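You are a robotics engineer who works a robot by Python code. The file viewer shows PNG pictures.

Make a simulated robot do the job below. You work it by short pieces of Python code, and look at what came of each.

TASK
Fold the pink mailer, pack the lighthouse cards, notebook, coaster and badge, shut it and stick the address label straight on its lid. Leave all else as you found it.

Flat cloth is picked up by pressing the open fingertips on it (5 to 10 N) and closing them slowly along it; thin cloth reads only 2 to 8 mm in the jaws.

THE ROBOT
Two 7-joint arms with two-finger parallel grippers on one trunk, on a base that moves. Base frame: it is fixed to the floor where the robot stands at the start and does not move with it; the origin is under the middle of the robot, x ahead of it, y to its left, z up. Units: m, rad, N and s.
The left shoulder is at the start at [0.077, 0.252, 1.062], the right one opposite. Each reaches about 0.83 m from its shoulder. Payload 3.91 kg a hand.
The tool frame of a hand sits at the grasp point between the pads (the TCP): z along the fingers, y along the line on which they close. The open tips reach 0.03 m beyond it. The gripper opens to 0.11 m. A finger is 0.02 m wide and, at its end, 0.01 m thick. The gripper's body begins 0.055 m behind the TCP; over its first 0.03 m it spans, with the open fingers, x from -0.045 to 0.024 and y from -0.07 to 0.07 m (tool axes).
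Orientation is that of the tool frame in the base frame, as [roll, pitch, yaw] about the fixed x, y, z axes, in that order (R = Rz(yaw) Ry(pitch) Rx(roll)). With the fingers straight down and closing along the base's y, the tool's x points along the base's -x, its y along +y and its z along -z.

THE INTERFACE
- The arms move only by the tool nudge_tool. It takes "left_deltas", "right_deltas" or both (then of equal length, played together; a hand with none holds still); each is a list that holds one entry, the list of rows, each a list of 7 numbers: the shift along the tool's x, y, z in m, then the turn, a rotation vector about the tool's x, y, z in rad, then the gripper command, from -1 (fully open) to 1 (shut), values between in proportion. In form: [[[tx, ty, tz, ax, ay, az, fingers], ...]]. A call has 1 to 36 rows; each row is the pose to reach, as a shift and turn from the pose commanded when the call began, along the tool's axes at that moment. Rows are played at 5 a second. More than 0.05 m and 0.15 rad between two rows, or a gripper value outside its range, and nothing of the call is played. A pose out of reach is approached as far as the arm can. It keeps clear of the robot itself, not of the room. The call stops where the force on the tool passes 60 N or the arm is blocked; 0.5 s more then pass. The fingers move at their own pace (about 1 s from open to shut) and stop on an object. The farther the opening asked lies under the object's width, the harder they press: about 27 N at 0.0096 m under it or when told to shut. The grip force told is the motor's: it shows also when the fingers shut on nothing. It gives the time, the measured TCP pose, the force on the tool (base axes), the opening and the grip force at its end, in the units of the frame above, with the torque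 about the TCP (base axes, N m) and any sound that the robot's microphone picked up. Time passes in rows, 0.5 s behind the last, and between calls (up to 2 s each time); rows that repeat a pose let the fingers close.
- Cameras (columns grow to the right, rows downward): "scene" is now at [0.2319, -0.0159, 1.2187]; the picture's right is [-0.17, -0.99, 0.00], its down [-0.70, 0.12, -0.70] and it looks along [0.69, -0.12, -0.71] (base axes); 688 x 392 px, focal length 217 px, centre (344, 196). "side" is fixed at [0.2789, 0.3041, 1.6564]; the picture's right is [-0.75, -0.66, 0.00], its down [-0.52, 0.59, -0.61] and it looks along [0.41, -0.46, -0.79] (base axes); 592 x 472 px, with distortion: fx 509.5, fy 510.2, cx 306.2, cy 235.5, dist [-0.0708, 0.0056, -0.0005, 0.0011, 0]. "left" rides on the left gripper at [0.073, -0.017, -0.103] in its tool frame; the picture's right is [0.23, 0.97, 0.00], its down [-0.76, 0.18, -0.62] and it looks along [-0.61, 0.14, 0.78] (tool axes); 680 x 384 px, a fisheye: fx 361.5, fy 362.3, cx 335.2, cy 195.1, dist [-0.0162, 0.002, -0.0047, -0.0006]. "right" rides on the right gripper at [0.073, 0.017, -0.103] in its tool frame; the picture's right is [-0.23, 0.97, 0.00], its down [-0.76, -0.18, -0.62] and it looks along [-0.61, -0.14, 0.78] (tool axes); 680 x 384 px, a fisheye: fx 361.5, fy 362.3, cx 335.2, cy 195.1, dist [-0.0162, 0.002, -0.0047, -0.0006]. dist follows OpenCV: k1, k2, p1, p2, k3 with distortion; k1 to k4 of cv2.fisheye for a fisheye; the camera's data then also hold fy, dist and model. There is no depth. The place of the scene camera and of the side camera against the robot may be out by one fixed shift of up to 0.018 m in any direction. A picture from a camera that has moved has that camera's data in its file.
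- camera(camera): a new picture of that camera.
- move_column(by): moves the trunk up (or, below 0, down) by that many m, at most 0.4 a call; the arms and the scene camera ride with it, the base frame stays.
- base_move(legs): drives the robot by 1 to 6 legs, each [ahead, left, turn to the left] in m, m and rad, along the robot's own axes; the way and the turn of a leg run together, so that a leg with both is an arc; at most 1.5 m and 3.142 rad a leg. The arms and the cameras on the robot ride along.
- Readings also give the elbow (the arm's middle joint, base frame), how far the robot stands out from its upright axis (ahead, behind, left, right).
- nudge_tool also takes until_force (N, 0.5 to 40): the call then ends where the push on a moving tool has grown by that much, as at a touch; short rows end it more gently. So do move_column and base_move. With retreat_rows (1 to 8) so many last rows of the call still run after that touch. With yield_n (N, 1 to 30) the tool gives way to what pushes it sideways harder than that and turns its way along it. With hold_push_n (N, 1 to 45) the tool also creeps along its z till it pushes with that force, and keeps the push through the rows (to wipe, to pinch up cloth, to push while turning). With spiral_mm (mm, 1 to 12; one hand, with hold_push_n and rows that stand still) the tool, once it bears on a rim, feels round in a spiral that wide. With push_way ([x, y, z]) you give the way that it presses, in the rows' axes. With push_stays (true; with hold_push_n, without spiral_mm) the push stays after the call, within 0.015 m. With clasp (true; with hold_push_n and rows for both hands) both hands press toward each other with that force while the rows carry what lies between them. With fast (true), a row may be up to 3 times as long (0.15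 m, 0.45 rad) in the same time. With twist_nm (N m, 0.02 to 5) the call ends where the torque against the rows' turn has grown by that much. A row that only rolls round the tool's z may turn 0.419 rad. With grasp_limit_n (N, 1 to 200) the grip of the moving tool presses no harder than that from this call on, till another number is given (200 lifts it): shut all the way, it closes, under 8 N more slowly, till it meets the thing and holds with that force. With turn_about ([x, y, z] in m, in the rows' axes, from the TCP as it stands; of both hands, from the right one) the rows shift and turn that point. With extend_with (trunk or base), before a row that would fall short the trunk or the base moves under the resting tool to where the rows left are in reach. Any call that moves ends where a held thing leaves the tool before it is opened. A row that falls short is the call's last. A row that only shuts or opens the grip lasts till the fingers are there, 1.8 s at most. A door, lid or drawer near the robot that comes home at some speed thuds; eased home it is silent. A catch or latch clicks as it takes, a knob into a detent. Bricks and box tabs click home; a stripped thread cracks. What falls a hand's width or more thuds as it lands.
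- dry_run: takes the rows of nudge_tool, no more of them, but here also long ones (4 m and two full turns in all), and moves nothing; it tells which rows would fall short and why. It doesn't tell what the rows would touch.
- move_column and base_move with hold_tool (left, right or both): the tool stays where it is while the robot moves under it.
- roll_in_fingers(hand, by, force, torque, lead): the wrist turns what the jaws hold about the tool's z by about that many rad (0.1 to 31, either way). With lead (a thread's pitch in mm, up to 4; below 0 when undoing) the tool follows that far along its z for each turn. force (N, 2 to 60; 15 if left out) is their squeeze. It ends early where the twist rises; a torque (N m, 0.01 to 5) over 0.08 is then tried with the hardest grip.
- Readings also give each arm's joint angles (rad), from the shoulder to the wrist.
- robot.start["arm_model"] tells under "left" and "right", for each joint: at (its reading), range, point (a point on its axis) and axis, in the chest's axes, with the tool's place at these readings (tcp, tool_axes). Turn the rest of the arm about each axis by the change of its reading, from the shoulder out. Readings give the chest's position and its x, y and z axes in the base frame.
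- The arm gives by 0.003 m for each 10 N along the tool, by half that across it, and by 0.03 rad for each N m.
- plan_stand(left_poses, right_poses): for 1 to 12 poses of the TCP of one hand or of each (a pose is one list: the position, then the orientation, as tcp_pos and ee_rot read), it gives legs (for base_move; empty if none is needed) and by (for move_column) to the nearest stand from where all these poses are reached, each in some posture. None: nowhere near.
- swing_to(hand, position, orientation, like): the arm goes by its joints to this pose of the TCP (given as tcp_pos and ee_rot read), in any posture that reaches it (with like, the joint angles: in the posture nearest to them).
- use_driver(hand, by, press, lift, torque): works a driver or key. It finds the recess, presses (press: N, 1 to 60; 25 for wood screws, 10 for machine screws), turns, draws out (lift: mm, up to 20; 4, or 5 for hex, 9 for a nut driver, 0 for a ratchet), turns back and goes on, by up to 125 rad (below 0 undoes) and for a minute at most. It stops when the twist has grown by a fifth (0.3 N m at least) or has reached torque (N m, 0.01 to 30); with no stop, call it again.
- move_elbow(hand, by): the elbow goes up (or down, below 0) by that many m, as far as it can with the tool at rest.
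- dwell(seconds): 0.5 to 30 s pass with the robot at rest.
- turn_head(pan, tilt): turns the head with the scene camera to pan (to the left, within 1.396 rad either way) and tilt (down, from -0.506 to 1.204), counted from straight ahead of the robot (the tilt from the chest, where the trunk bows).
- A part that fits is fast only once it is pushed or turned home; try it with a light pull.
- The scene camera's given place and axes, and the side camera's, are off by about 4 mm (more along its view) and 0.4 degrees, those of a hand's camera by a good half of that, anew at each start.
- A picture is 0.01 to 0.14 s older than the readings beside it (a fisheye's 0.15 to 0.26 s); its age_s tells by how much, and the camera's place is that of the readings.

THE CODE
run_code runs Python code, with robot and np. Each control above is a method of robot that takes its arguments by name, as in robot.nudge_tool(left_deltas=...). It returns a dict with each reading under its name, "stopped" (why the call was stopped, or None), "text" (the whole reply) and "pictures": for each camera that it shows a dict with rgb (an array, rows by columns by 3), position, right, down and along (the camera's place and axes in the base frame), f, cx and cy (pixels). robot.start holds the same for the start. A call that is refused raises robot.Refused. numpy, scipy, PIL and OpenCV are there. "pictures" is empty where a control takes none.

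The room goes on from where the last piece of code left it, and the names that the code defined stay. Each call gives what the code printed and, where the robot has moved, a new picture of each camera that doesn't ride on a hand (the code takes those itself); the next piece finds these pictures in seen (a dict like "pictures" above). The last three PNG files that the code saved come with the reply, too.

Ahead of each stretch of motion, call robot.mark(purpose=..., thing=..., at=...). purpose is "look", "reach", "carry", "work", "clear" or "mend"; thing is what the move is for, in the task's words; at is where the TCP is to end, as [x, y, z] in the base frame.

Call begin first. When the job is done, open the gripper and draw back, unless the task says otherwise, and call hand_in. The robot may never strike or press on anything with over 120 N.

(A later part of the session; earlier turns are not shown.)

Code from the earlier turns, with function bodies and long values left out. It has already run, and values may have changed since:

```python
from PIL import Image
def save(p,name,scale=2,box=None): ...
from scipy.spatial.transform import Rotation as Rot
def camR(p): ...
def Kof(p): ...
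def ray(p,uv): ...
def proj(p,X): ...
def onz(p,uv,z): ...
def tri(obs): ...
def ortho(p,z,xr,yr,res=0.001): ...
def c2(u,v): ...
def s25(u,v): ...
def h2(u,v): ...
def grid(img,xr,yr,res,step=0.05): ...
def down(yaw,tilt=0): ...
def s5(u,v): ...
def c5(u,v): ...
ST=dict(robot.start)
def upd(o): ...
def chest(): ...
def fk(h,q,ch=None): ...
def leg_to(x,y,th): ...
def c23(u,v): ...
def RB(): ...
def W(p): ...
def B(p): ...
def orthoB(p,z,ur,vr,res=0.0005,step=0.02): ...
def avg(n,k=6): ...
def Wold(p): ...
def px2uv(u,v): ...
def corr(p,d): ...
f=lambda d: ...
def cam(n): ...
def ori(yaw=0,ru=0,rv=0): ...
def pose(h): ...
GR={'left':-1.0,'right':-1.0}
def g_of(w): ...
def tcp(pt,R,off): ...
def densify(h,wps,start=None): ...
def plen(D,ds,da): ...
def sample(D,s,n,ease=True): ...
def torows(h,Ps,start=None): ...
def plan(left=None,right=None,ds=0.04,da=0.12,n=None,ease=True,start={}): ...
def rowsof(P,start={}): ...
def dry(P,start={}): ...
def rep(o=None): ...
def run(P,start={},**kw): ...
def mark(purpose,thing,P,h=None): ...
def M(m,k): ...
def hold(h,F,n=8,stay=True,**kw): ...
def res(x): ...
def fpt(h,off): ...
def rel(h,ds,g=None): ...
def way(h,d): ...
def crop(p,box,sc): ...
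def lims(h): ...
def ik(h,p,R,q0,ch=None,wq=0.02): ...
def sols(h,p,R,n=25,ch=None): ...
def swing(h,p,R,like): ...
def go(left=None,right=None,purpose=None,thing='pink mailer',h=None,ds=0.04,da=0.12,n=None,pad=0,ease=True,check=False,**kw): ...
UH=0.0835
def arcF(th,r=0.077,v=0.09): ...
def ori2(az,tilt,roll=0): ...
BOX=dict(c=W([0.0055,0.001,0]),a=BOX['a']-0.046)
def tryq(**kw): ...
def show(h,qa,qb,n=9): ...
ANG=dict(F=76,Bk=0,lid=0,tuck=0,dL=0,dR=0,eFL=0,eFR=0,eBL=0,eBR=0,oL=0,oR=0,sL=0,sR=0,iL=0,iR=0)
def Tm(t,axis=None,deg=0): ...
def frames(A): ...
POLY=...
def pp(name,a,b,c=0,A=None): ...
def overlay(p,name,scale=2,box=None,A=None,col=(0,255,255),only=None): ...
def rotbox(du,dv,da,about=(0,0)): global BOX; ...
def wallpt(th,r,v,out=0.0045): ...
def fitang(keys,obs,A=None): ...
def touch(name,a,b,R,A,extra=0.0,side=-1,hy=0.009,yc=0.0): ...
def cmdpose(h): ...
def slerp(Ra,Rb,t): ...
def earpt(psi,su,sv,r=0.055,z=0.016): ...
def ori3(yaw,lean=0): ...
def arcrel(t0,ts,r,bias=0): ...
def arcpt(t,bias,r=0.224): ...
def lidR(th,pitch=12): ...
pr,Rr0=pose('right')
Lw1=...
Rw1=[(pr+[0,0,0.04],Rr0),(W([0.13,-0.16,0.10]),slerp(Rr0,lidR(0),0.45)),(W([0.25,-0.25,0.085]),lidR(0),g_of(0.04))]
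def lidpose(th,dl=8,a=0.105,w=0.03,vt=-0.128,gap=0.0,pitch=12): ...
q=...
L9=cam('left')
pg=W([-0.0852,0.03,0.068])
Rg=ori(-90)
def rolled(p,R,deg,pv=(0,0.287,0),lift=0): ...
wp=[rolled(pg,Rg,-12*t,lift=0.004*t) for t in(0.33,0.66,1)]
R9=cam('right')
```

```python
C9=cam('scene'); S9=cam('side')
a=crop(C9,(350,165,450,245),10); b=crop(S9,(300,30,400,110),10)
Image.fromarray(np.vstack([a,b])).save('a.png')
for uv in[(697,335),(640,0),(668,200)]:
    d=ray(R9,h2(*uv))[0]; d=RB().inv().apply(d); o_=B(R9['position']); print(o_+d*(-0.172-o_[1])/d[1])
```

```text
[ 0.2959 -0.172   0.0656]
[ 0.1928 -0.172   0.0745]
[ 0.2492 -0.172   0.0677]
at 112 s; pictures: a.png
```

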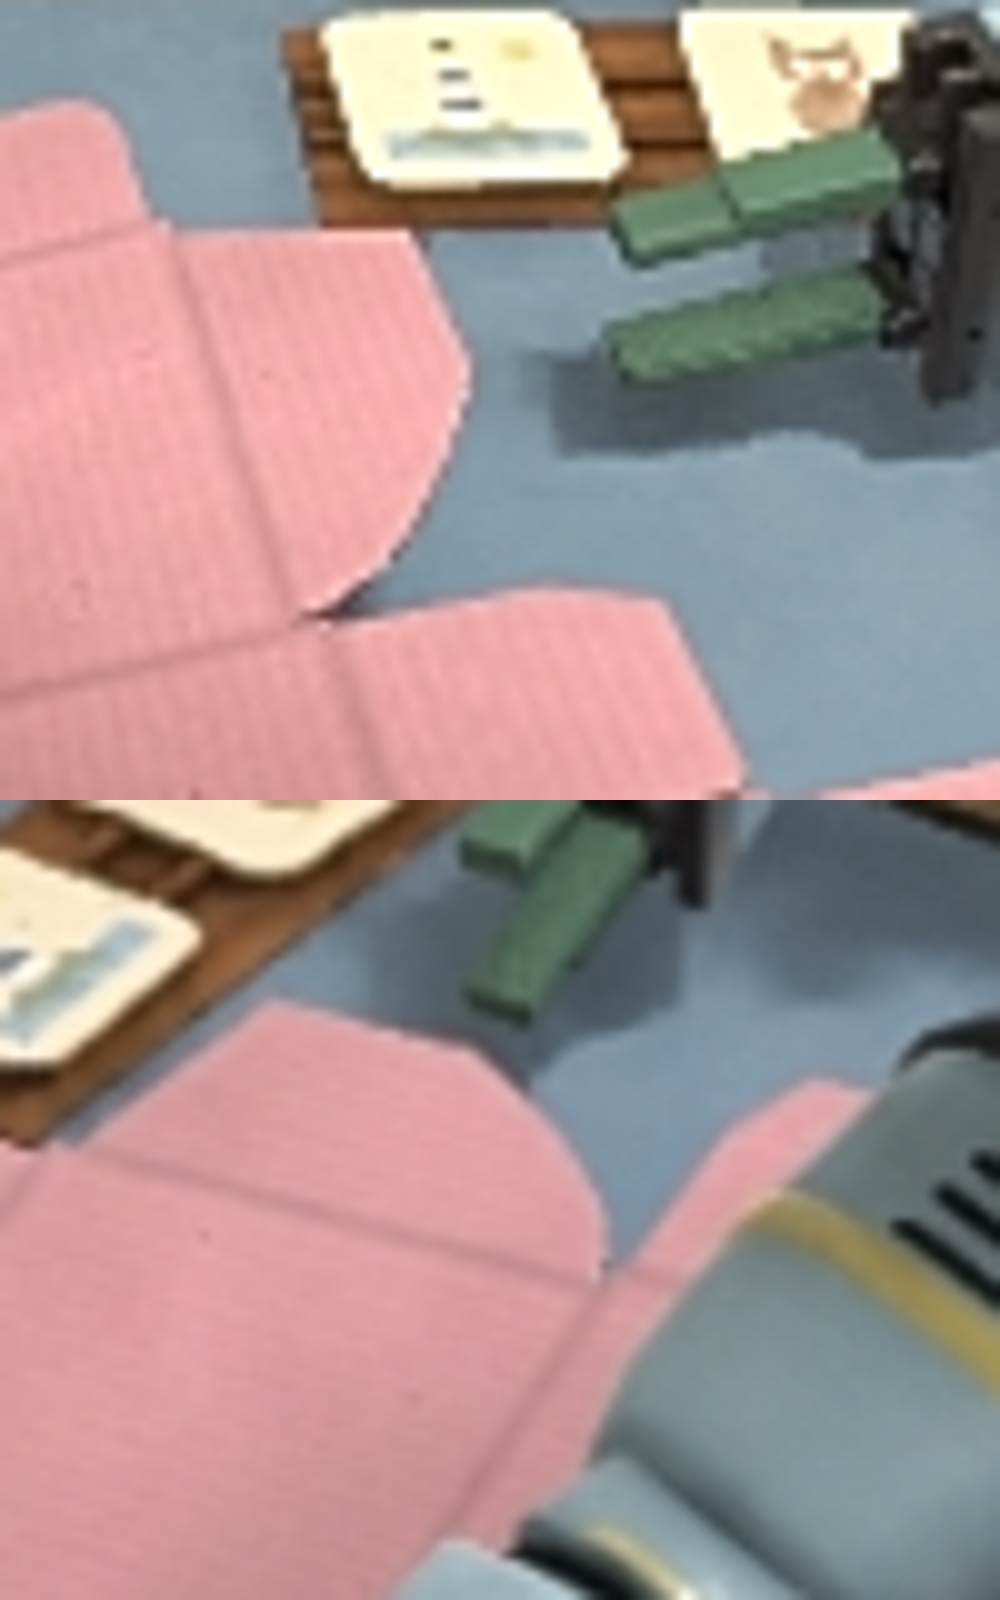

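```python
o=go(right=[(W([0.251,-0.205,0.079]),lidR(0)),(W([0.252,-0.158,0.069]),lidR(0))],ds=0.025,purpose='reach')
pg2=W([-0.0852,0.03,0.0727])
wp=[rolled(pg2,Rg,-12*t,lift=0.0) for t in(0.66,0.33,0)]
o=go(left=wp,right=[(W([0.253,-0.158,0.069]),lidR(10))],ds=0.014,pad=1,purpose='work',h='left')
R9=cam('right'); save(R9,'r.png'); L9=cam('left'); overlay(L9,'l.png')
```

```text
> right joints allow a turn about the tool's z of: [3.316, -2.793]
l tcp [-0.0863  0.0516  0.1235] tip [-0.0862  0.0454  0.0942] F [ 0.7 -0.6  0.1] T [ 0.17 -0.06 -0.01] w 0.0027 q [ 1.67  0.36 -1.51  2.38  1.24 -1.56  0.38]
r tcp [ 0.2522 -0.1575  0.0669] tip [ 0.2521 -0.1281  0.0608] F [-0.3 -1.   0. ] T [ 0.02 -0.02 -0.01] w 0.0401 q [ 1.31  0.55 -0.93  0.81  2.4  -1.38 -0.19]
  > left joints allow a turn about the tool's z of: [3.491, -2.793]
  > right joints allow a turn about the tool's z of: [3.491, -2.618]
l tcp [-0.0838  0.0293  0.0735] tip [-0.0839  0.0292  0.0435] F [0.5 0.1 1.3] T [-0.3  -0.3   0.27] w 0.0027 q [ 1.64  0.18 -1.64  2.18  1.22 -1.66  0.4 ]
r tcp [ 0.2542 -0.159   0.0679] tip [ 0.2543 -0.1297  0.0617] F [ 0.5  0.1 -1.7] T [ 0.03 -0.01 -0.05] w 0.0401 q [ 1.31  0.54 -0.9   0.8   2.37 -1.38 -0.35]
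at 115 s; pictures: scene, side, r.png, l.png
```

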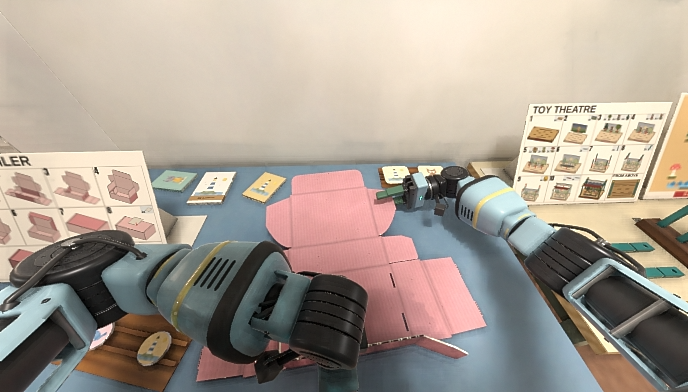

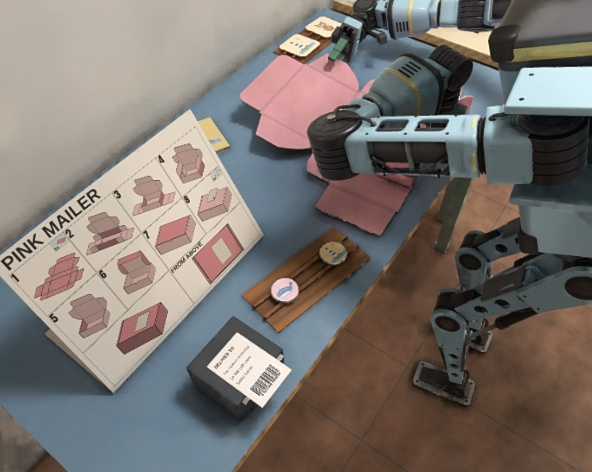

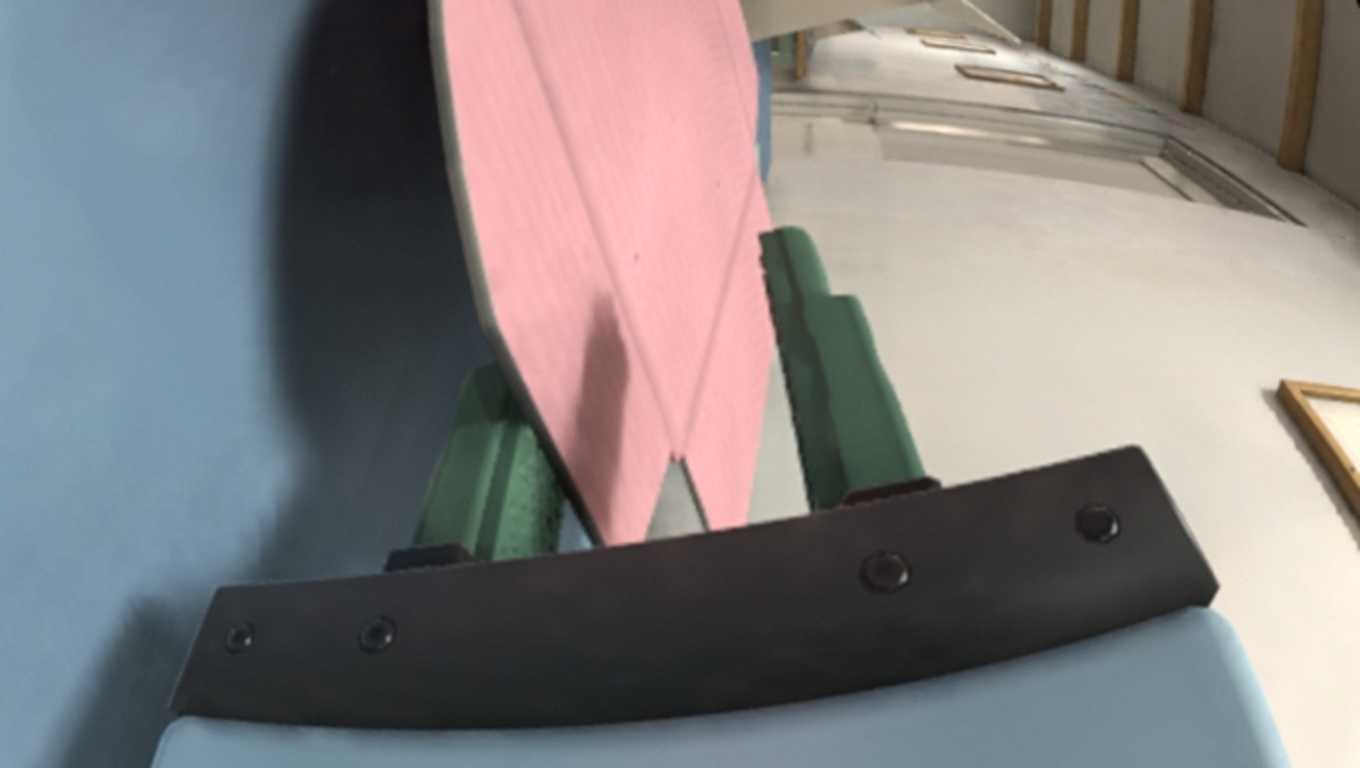

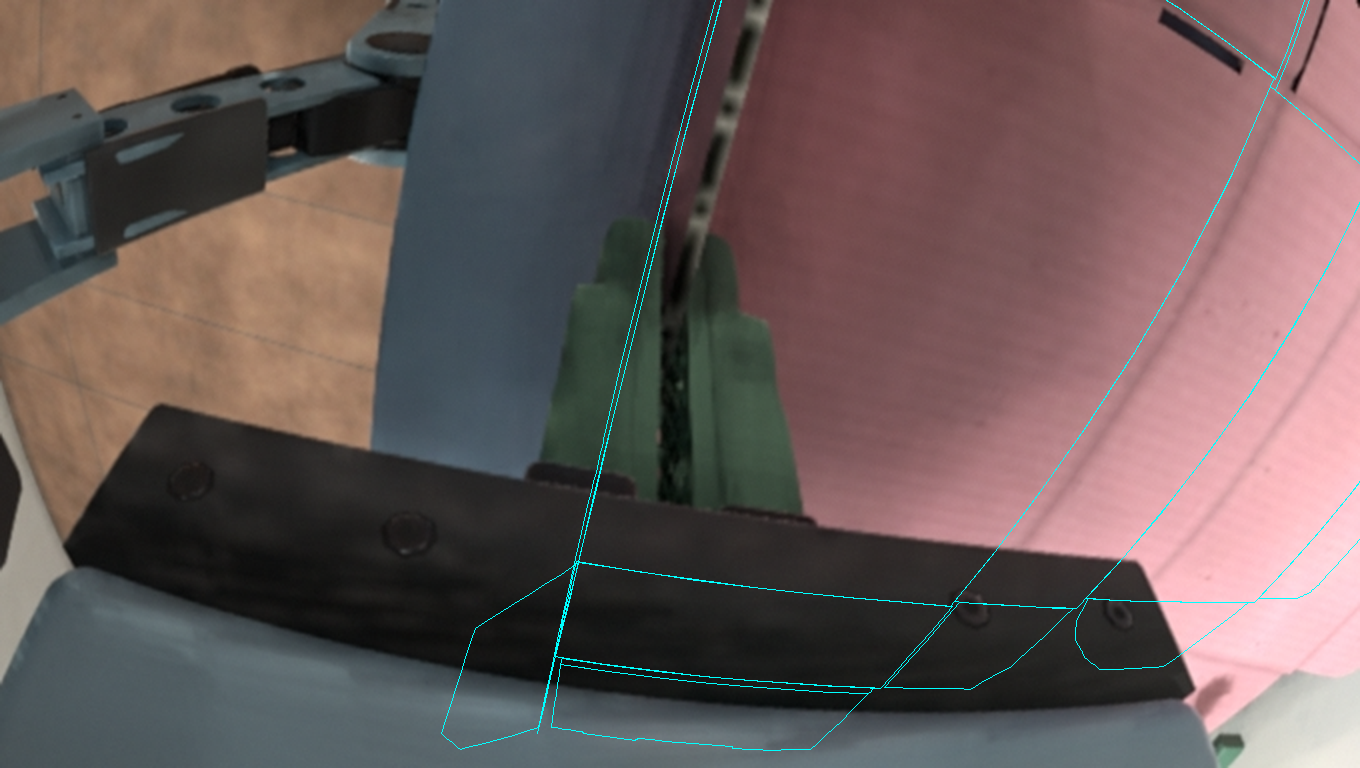

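```python
Rh=ori3(-90,2.0); offH=[0,0.058,0.03]
pl,_=pose('left')
P={'left':[(pl,Rg,-1.0)]*1+[(W([-0.068,0.03,0.066]),slerp(Rg,Rh,0.5),-1.0),(W([-0.053,0.03,0.052]),Rh,-1.0),(tcp(W([0.008,0.03,0.008]),Rh,offH),Rh,-1.0),(tcp(W([0.008,0.03,0.002]),Rh,offH),Rh,-1.0)]}
robot.mark(purpose='work',thing='pink mailer',at=list(map(float,P['left'][-1][0])))
o=run({'left':P['left'][:1]}); o=run({'left':P['left'][1:]})
o=hold('left',22,5)
C9=cam('scene'); S9=cam('side'); L9=cam('left')
ANG.update(Bk=10,lid=9,F=84)
overlay(L9,'l.png'); overlay(C9,'c.png',4,(180,150,520,392))
```

```text
> left joints allow a turn about the tool's z of: [3.491, -2.793]
l tcp [-0.0842  0.0293  0.0731] tip [-0.0842  0.0293  0.0431] F [0.2 0.5 1. ] T [-0.   -0.02  0.01] w 0.1099 q [ 1.64  0.18 -1.64  2.18  1.22 -1.66  0.4 ]
r tcp [ 0.2542 -0.1587  0.0681] tip [ 0.2544 -0.1293  0.0618] F [ 0.5  0.1 -0.4] T [ 0.01 -0.01  0.02] w 0.0402 q [ 1.31  0.54 -0.9   0.8   2.37 -1.38 -0.35]
  > left joints allow a turn about the tool's z of: [3.316, -2.967]
l tcp [-0.0465  0.0302  0.0358] tip [-0.0474  0.03    0.0058] F [-1.2 -1.2  3. ] T [-0.   -0.24  0.04] w 0.1101 q [ 1.6   0.22 -1.67  2.03  1.18 -1.57  0.23]
r tcp [ 0.2539 -0.1585  0.0679] tip [ 0.254  -0.1291  0.0616] F [-1.2 -0.3 -1.8] T [ 0.04  0.   -0.01] w 0.0402 q [ 1.31  0.54 -0.9   0.8   2.37 -1.38 -0.35]
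  > left joints allow a turn about the tool's z of: [3.316, -2.967]
l tcp [-0.0481  0.0292  0.0288] tip [-0.048   0.0291 -0.0012] F [-1.8  2.6 20.7] T [ 0.09 -1.17  0.09] w 0.1094 q [ 1.6   0.22 -1.69  2.04  1.14 -1.57  0.25]
r tcp [ 0.2532 -0.1569  0.0688] tip [ 0.2533 -0.1276  0.0625] F [ 2.  -0.5 -2.2] T [ 0.01 -0.03 -0.01] w 0.0402 q [ 1.3   0.54 -0.9   0.81  2.37 -1.38 -0.35]
at 118 s; pictures: scene, side, l.png, c.png
```

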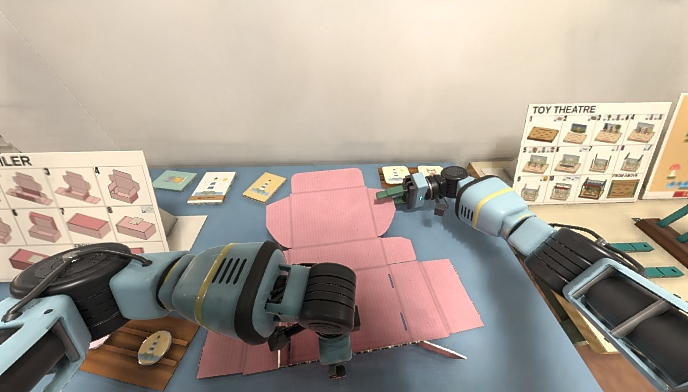

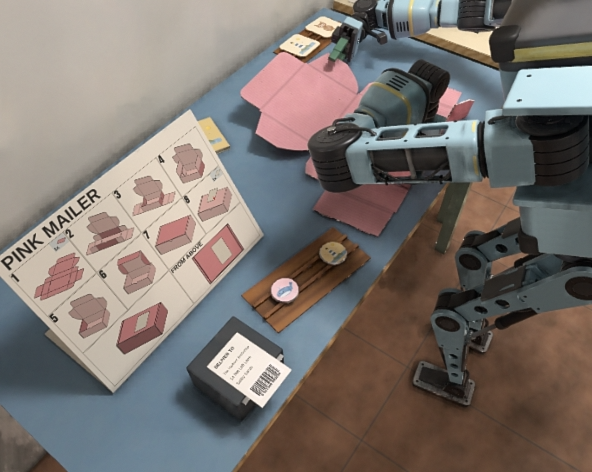

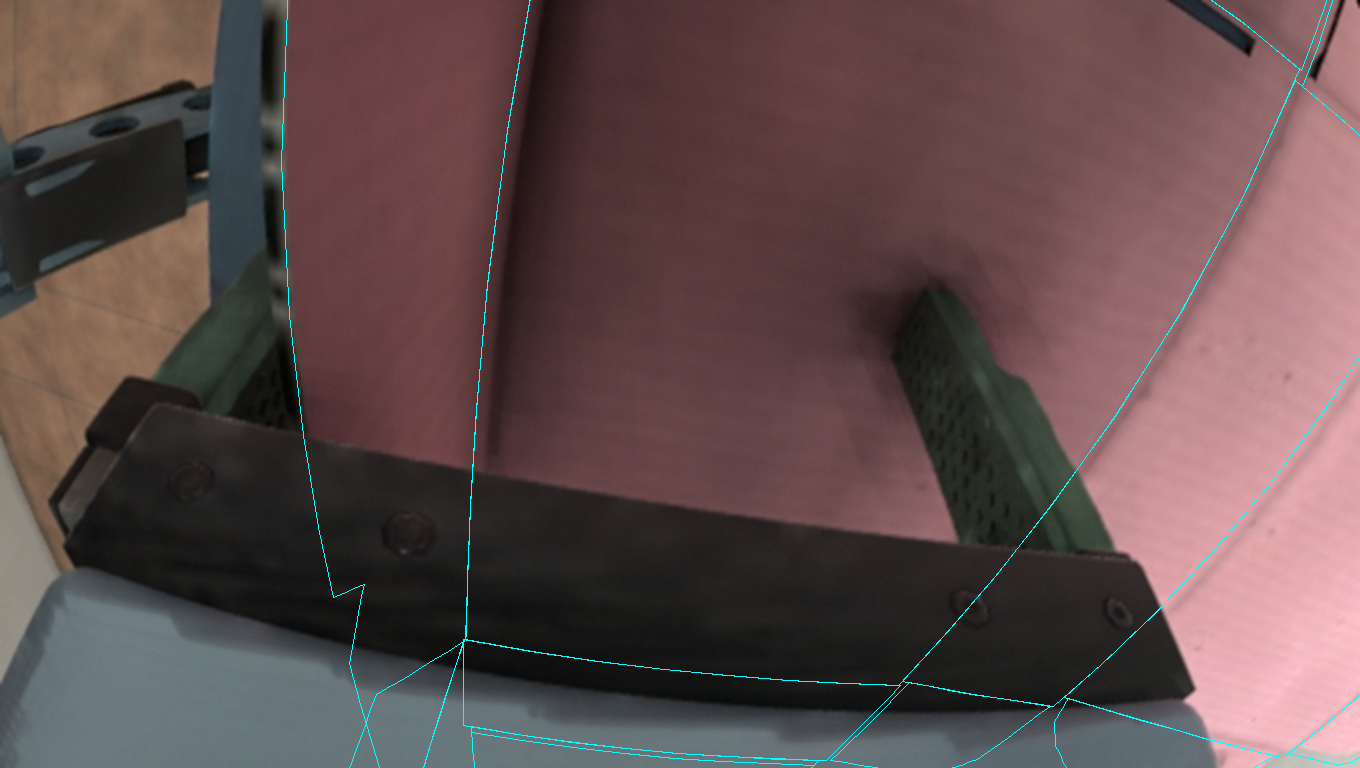

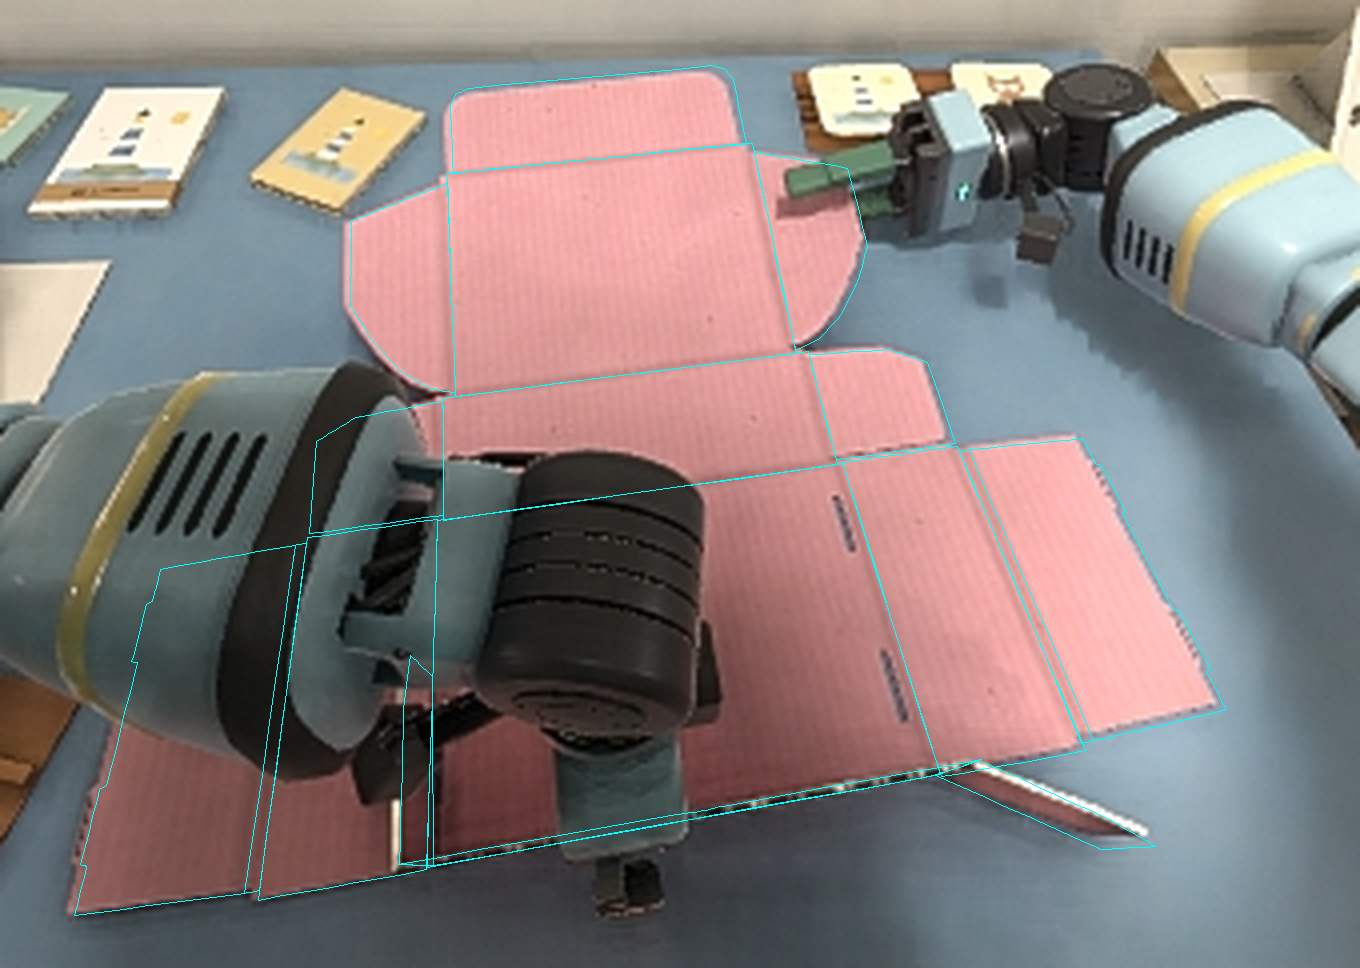

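```python
rotbox(0.001,0.003,0.003)
offP=[0,-0.02,0.0]
c0=fpt('right',offP); r0=np.hypot(c0[0]-UH,c0[2]+0.001); t0=np.degrees(np.arctan2(c0[2]+0.001,c0[0]-UH)); print(c0,r0,t0)
def lidarc(t,r=r0,v=c0[1]):
    R=lidR(t+3); a=np.radians(t); return (tcp(W([UH+r*np.cos(a),v,r*np.sin(a)-0.001]),R,offP),R)
wp=[lidarc(t) for t in np.linspace(t0+4,82,12)]
t=tryq(right=wp,ds=0.025); print(t)
if 'every row' in t:
    o=go(right=wp,ds=0.025,pad=2,purpose='work'); print(RB().inv().apply(ST['right_mean force']))
    ANG.update(Bk=76,lid=9); overlay(cam('side'),'s.png',5,(250,0,480,220)); overlay(cam('scene'),'c.png',3,(180,60,560,392))
```

```text
[ 0.2552 -0.1648  0.0495] 0.17894934552129416 16.404376767659006
11 rows: every row is in reach
  > right joints allow a turn about the tool's z of: [4.538, -2.094]
l tcp [-0.049   0.0262  0.0285] tip [-0.0489  0.0261 -0.0015] F [-3.5  2.9 22.6] T [ 0.1  -1.23  0.14] w 0.1093 q [ 1.59  0.22 -1.69  2.04  1.13 -1.57  0.25]
r tcp [ 0.0888 -0.1663  0.1782] tip [ 0.0889 -0.1369  0.1719] F [ 1.2 -0.6 -0.4] T [ 0.   -0.04 -0.04] w 0.0401 q [ 0.83  0.99 -0.51  1.87  2.31 -1.07 -1.22]
[ 1.4774 -0.0814 -0.2   ]
at 121 s; pictures: scene, side, s.png, c.png
```

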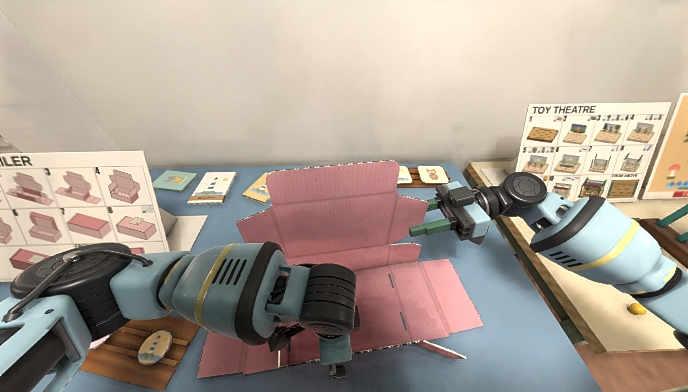

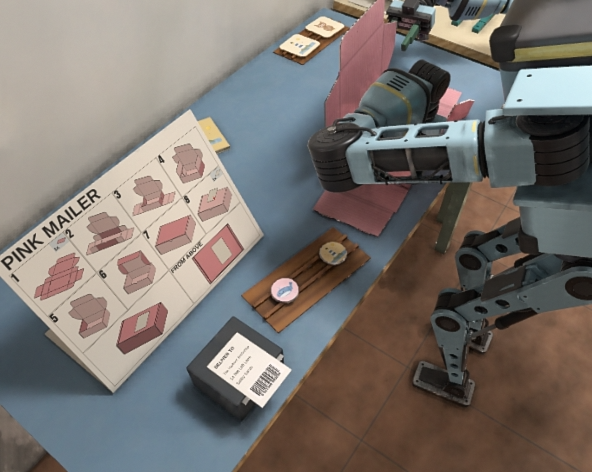

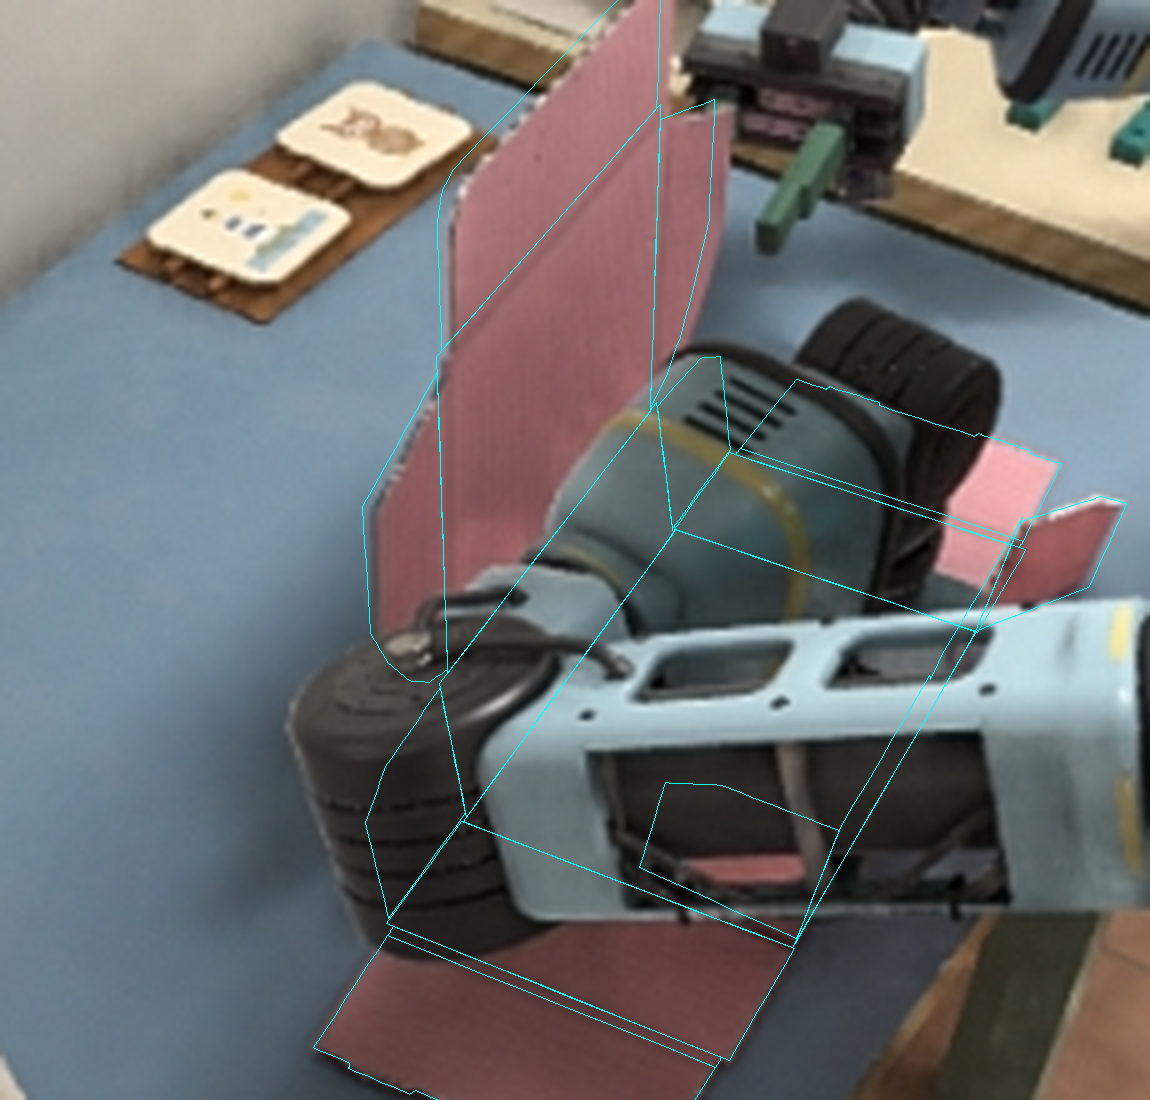

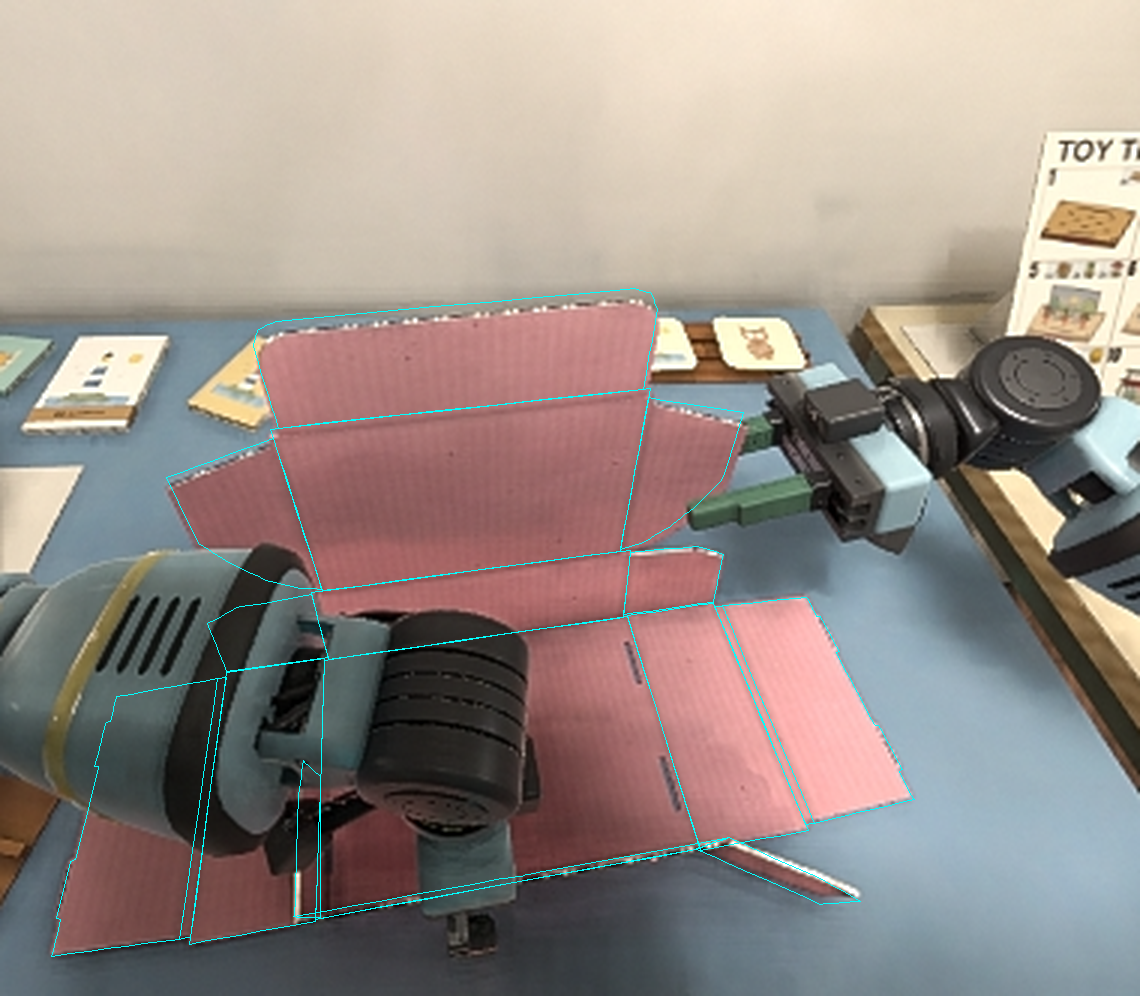

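```python
import inspect
print(BOX, ANG, GR)
ps=cam('side'); pc=cam('scene')
save(ps,'side.png',2); save(pc,'scene.png',2)
```

```text
{'c': array([ 0.7385, -0.5424,  0.8033]), 'a': 0.21800000000000003} {'F': 84, 'Bk': 76, 'lid': 9, 'tuck': 0, 'dL': 0, 'dR': 0, 'eFL': 89, 'eFR': -30, 'eBL': 0, 'eBR': 0, 'oL': 0, 'oR': 0, 'sL': 0, 'sR': 0, 'iL': 0, 'iR': 0} {'left': -1.0, 'right': np.float64(0.2727272727272727)}
at 121 s; pictures: side.png, scene.png
```

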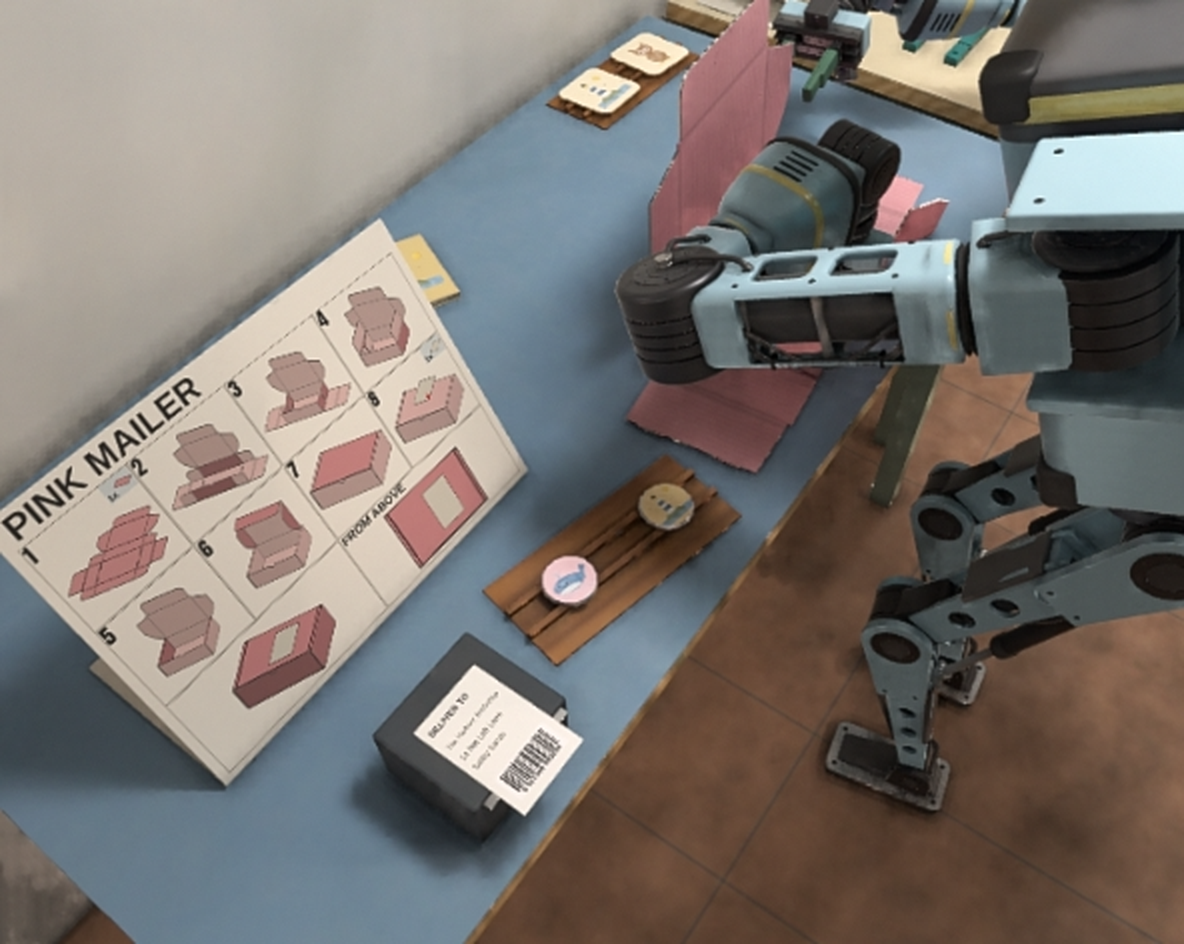

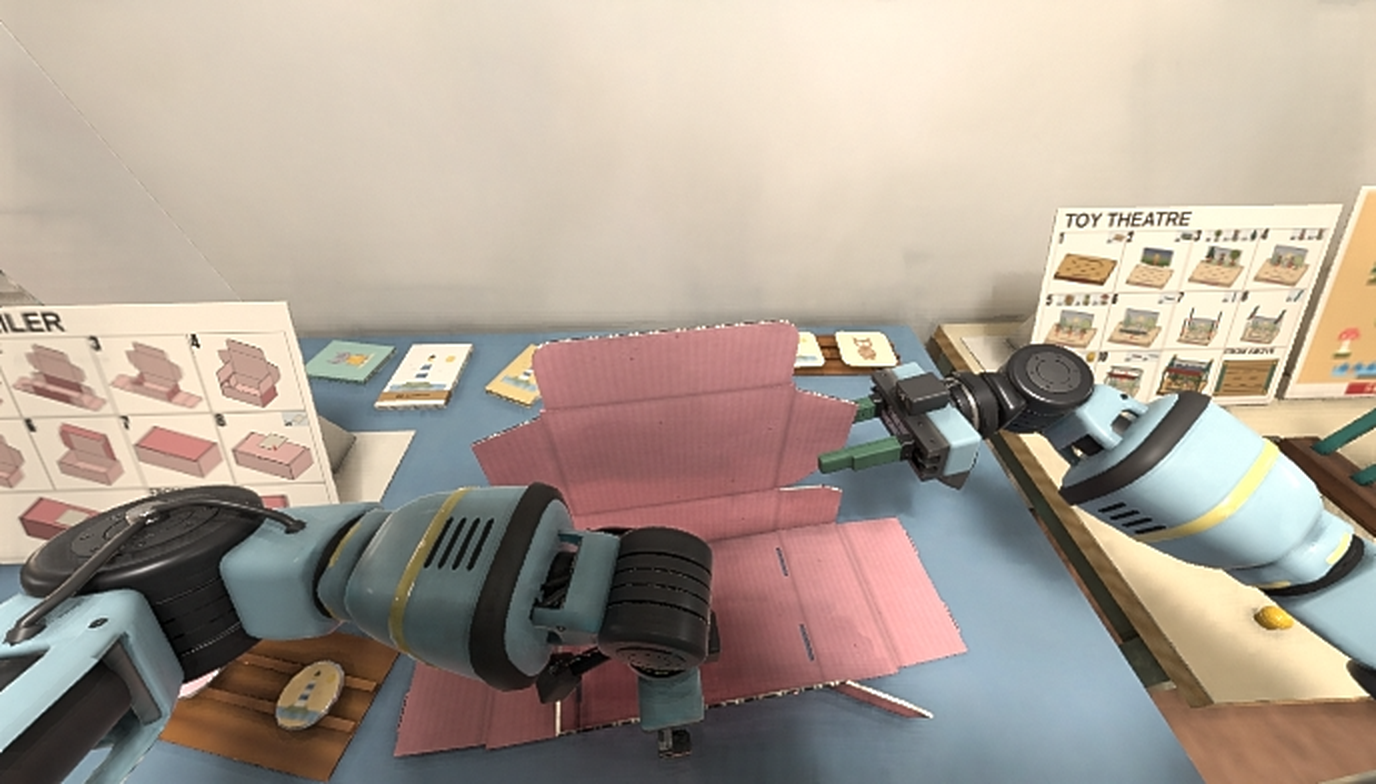

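```python
print(POLY)
rep()
wp=[lidarc(t) for t in np.linspace(78,34,9)]
print(tryq(right=wp))
go(right=wp,purpose='work',thing='pink mailer',ds=0.025,da=0.1)
ps=cam('side'); pc=cam('scene'); pr=cam('right')
A=dict(ANG,Bk=38,lid=0)
overlay(pc,'scene.png',3,(180,130,560,392),A); overlay(ps,'side.png',3,(250,0,560,260),A); overlay(pr,'r.png',2,None,A)
```

```text
{'base': [(-0.0835, -0.1262), (-0.0835, 0.1262), (0.0835, 0.1262), (0.0835, -0.1262)], 'F': [(0, -0.1228), (-0.0772, -0.1228), (-0.0772, -0.01), (-0.06720000000000001, 0), (-0.0772, 0.01), (-0.0772, 0.1228), (0, 0.1228)], 'Bk': [(0, -0.1228), (0.0772, -0.1228), (0.0772, 0.1228), (0, 0.1228)], 'lid': [(0, -0.1145), (0.1635, -0.1145), (0.1635, 0.1145), (0, 0.1145)], 'tuck': [(0, -0.11), (0.058, -0.11), (0.068, -0.105), (0.072, -0.095), (0.072, 0.095), (0.068, 0.105), (0.058, 0.11), (0, 0.11)], 'eFL': [(-0.003, 0), (-0.003, 0.079), (-0.059, 0.079), (-0.0715, 0.055), (-0.075, 0)], 'eBL': [(0.003, 0), (0.003, 0.079), (0.059, 0.079), (0.0715, 0.055), (0.075, 0)], 'dL': [(0.002, 0), (0.008, 0.018), (0.022, 0.036), (0.045, 0.054), (0.071, 0.068), (0.134, 0.068), (0.156, 0)], 'oL': [(-0.0845, 0), (-0.0845, 0.0765), (0.0845, 0.0765), (0.0845, 0)], 'sL': [(-0.081, 0), (-0.081, 0.0065), (0.081, 0.0065), (0.081, 0)], 'iL': [(-0.081, 0), (-0.078, 0.0755), (-0.06, 0.0755), (-0.059, 0.0785), (-0.029, 0.0785), (-0.028, 0.0755), (0.028, 0.0755), (0.029, 0.0785), (0.059, 0.0785), (0.06, 0.0755), (0.078, 0.0755), (0.081, 0)], 'eFR': [(-0.003, 0), (-0.003, -0.079), (-0.059, -0.079), (-0.0715, -0.055), (-0.075, 0)], 'eBR': [(0.003, 0), (0.003, -0.079), (0.059, -0.079), (0.0715, -0.055), (0.075, 0)], 'dR': [(0.002, 0), (0.008, -0.018), (0.022, -0.036), (0.045, -0.054), (0.071, -0.068), (0.134, -0.068), (0.156, 0)], 'oR': [(-0.0845, 0),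 (-0.0845, -0.0765), (0.0845, -0.0765), (0.0845, 0)], 'sR': [(-0.081, 0), (-0.081, -0.0065), (0.081, -0.0065), (0.081, 0)], 'iR': [(-0.081, 0), (-0.078, -0.0755), (-0.06, -0.0755), (-0.059, -0.0785), (-0.029, -0.0785), (-0.028, -0.0755), (0.028, -0.0755), (0.029, -0.0785), (0.059, -0.0785), (0.06, -0.0755), (0.078, -0.0755), (0.081, 0)]}
  > right joints allow a turn about the tool's z of: [4.538, -2.094]
l tcp [-0.049   0.0262  0.0285] tip [-0.0489  0.0261 -0.0015] F [-3.5  2.9 22.6] T [ 0.1  -1.23  0.14] w 0.1093 q [ 1.59  0.22 -1.69  2.04  1.13 -1.57  0.25]
r tcp [ 0.0888 -0.1663  0.1782] tip [ 0.0889 -0.1369  0.1719] F [ 1.2 -0.6 -0.4] T [ 0.   -0.04 -0.04] w 0.0401 q [ 0.83  0.99 -0.51  1.87  2.31 -1.07 -1.22]
7 rows: every row is in reach
  > right joints allow a turn about the tool's z of: [3.84, -2.443]
l tcp [-0.049   0.0261  0.0285] tip [-0.0489  0.026  -0.0015] F [-2.1  2.4 21.8] T [ 0.12 -1.2   0.15] w 0.1094 q [ 1.59  0.22 -1.69  2.04  1.13 -1.57  0.25]
r tcp [ 0.2195 -0.1599  0.1127] tip [ 0.2195 -0.1305  0.1065] F [ 0.4  0.2 -1.5] T [-0.01  0.01  0.02] w 0.0402 q [ 1.21  0.68 -0.8   1.15  2.33 -1.28 -0.64]
at 124 s; pictures: scene, side, scene.png, side.png, r.png
```

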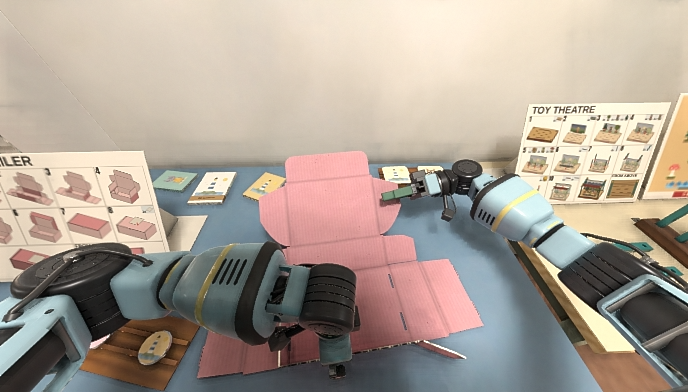

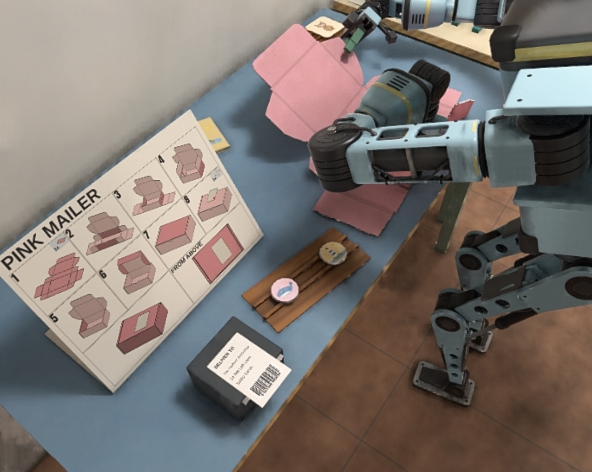

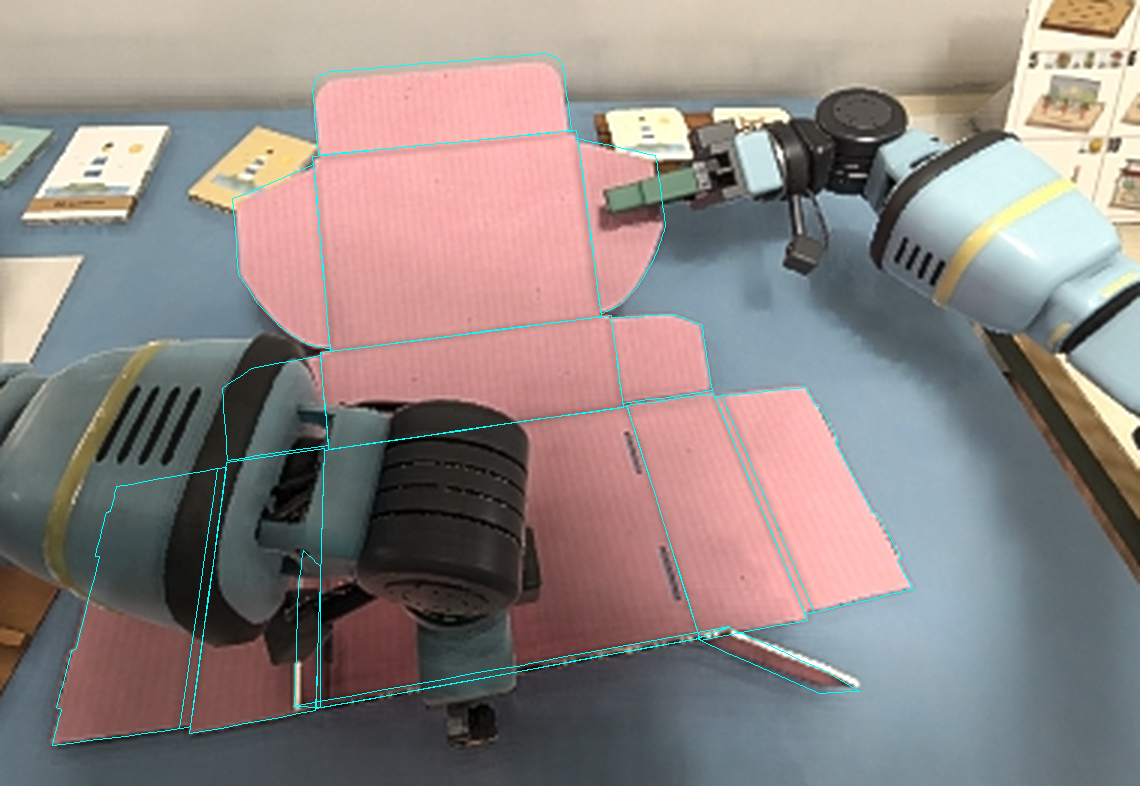

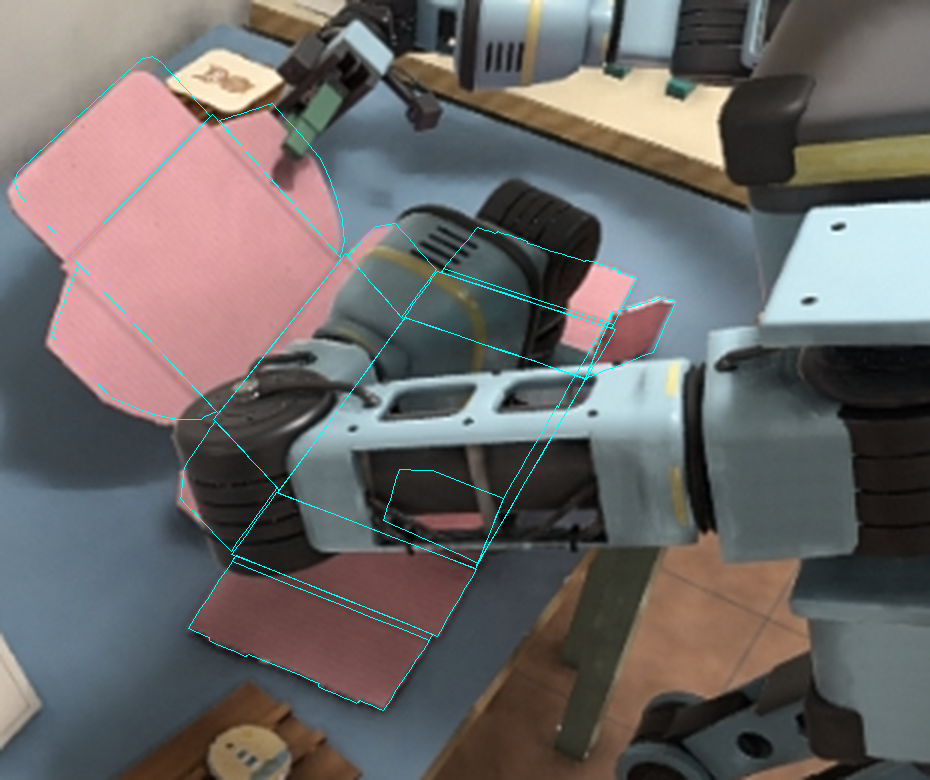

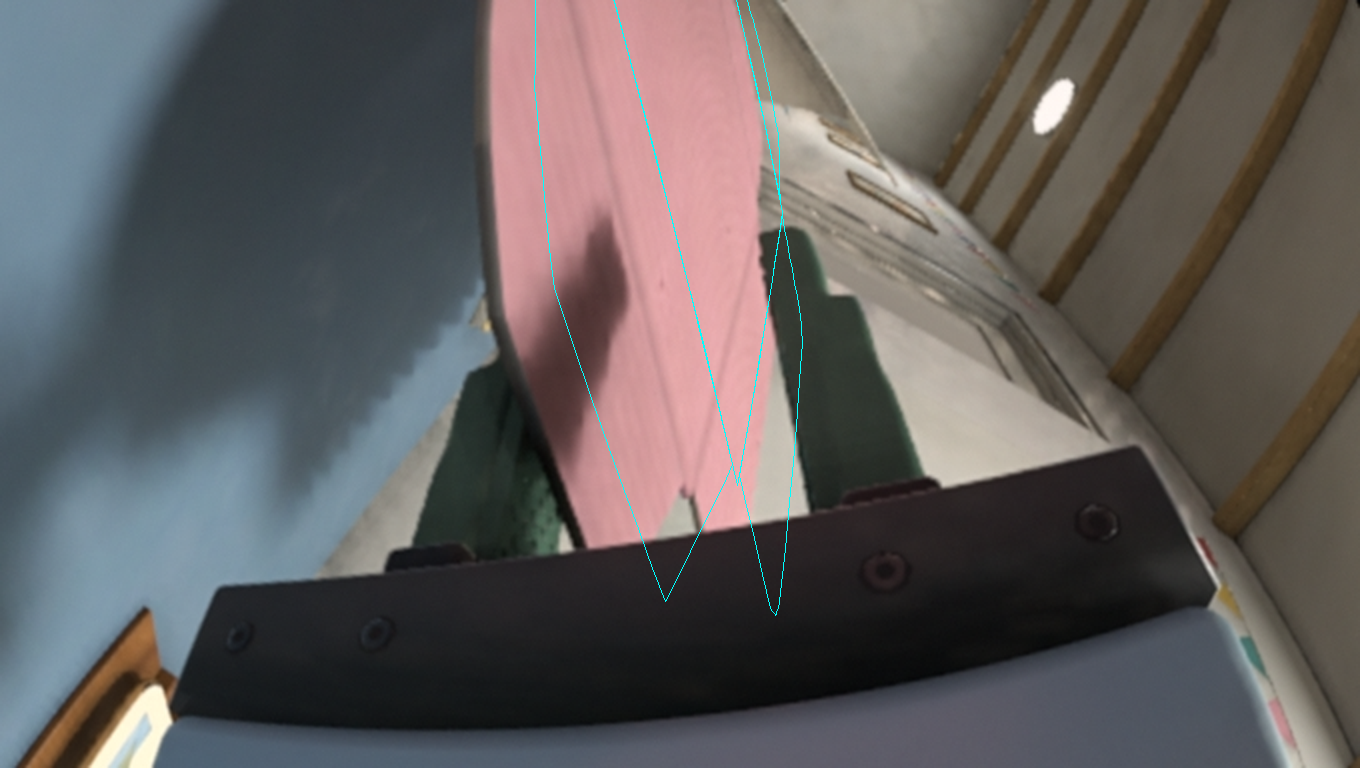

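```python
A=dict(ANG,Bk=35,lid=-1)
overlay(ps,'side.png',6,(245,10,420,200),A); overlay(pr,'r.png',2,None,A)
pl=cam('left'); overlay(pl,'l.png',2,None,A)
```

```text
at 124 s; pictures: side.png, r.png, l.png
```

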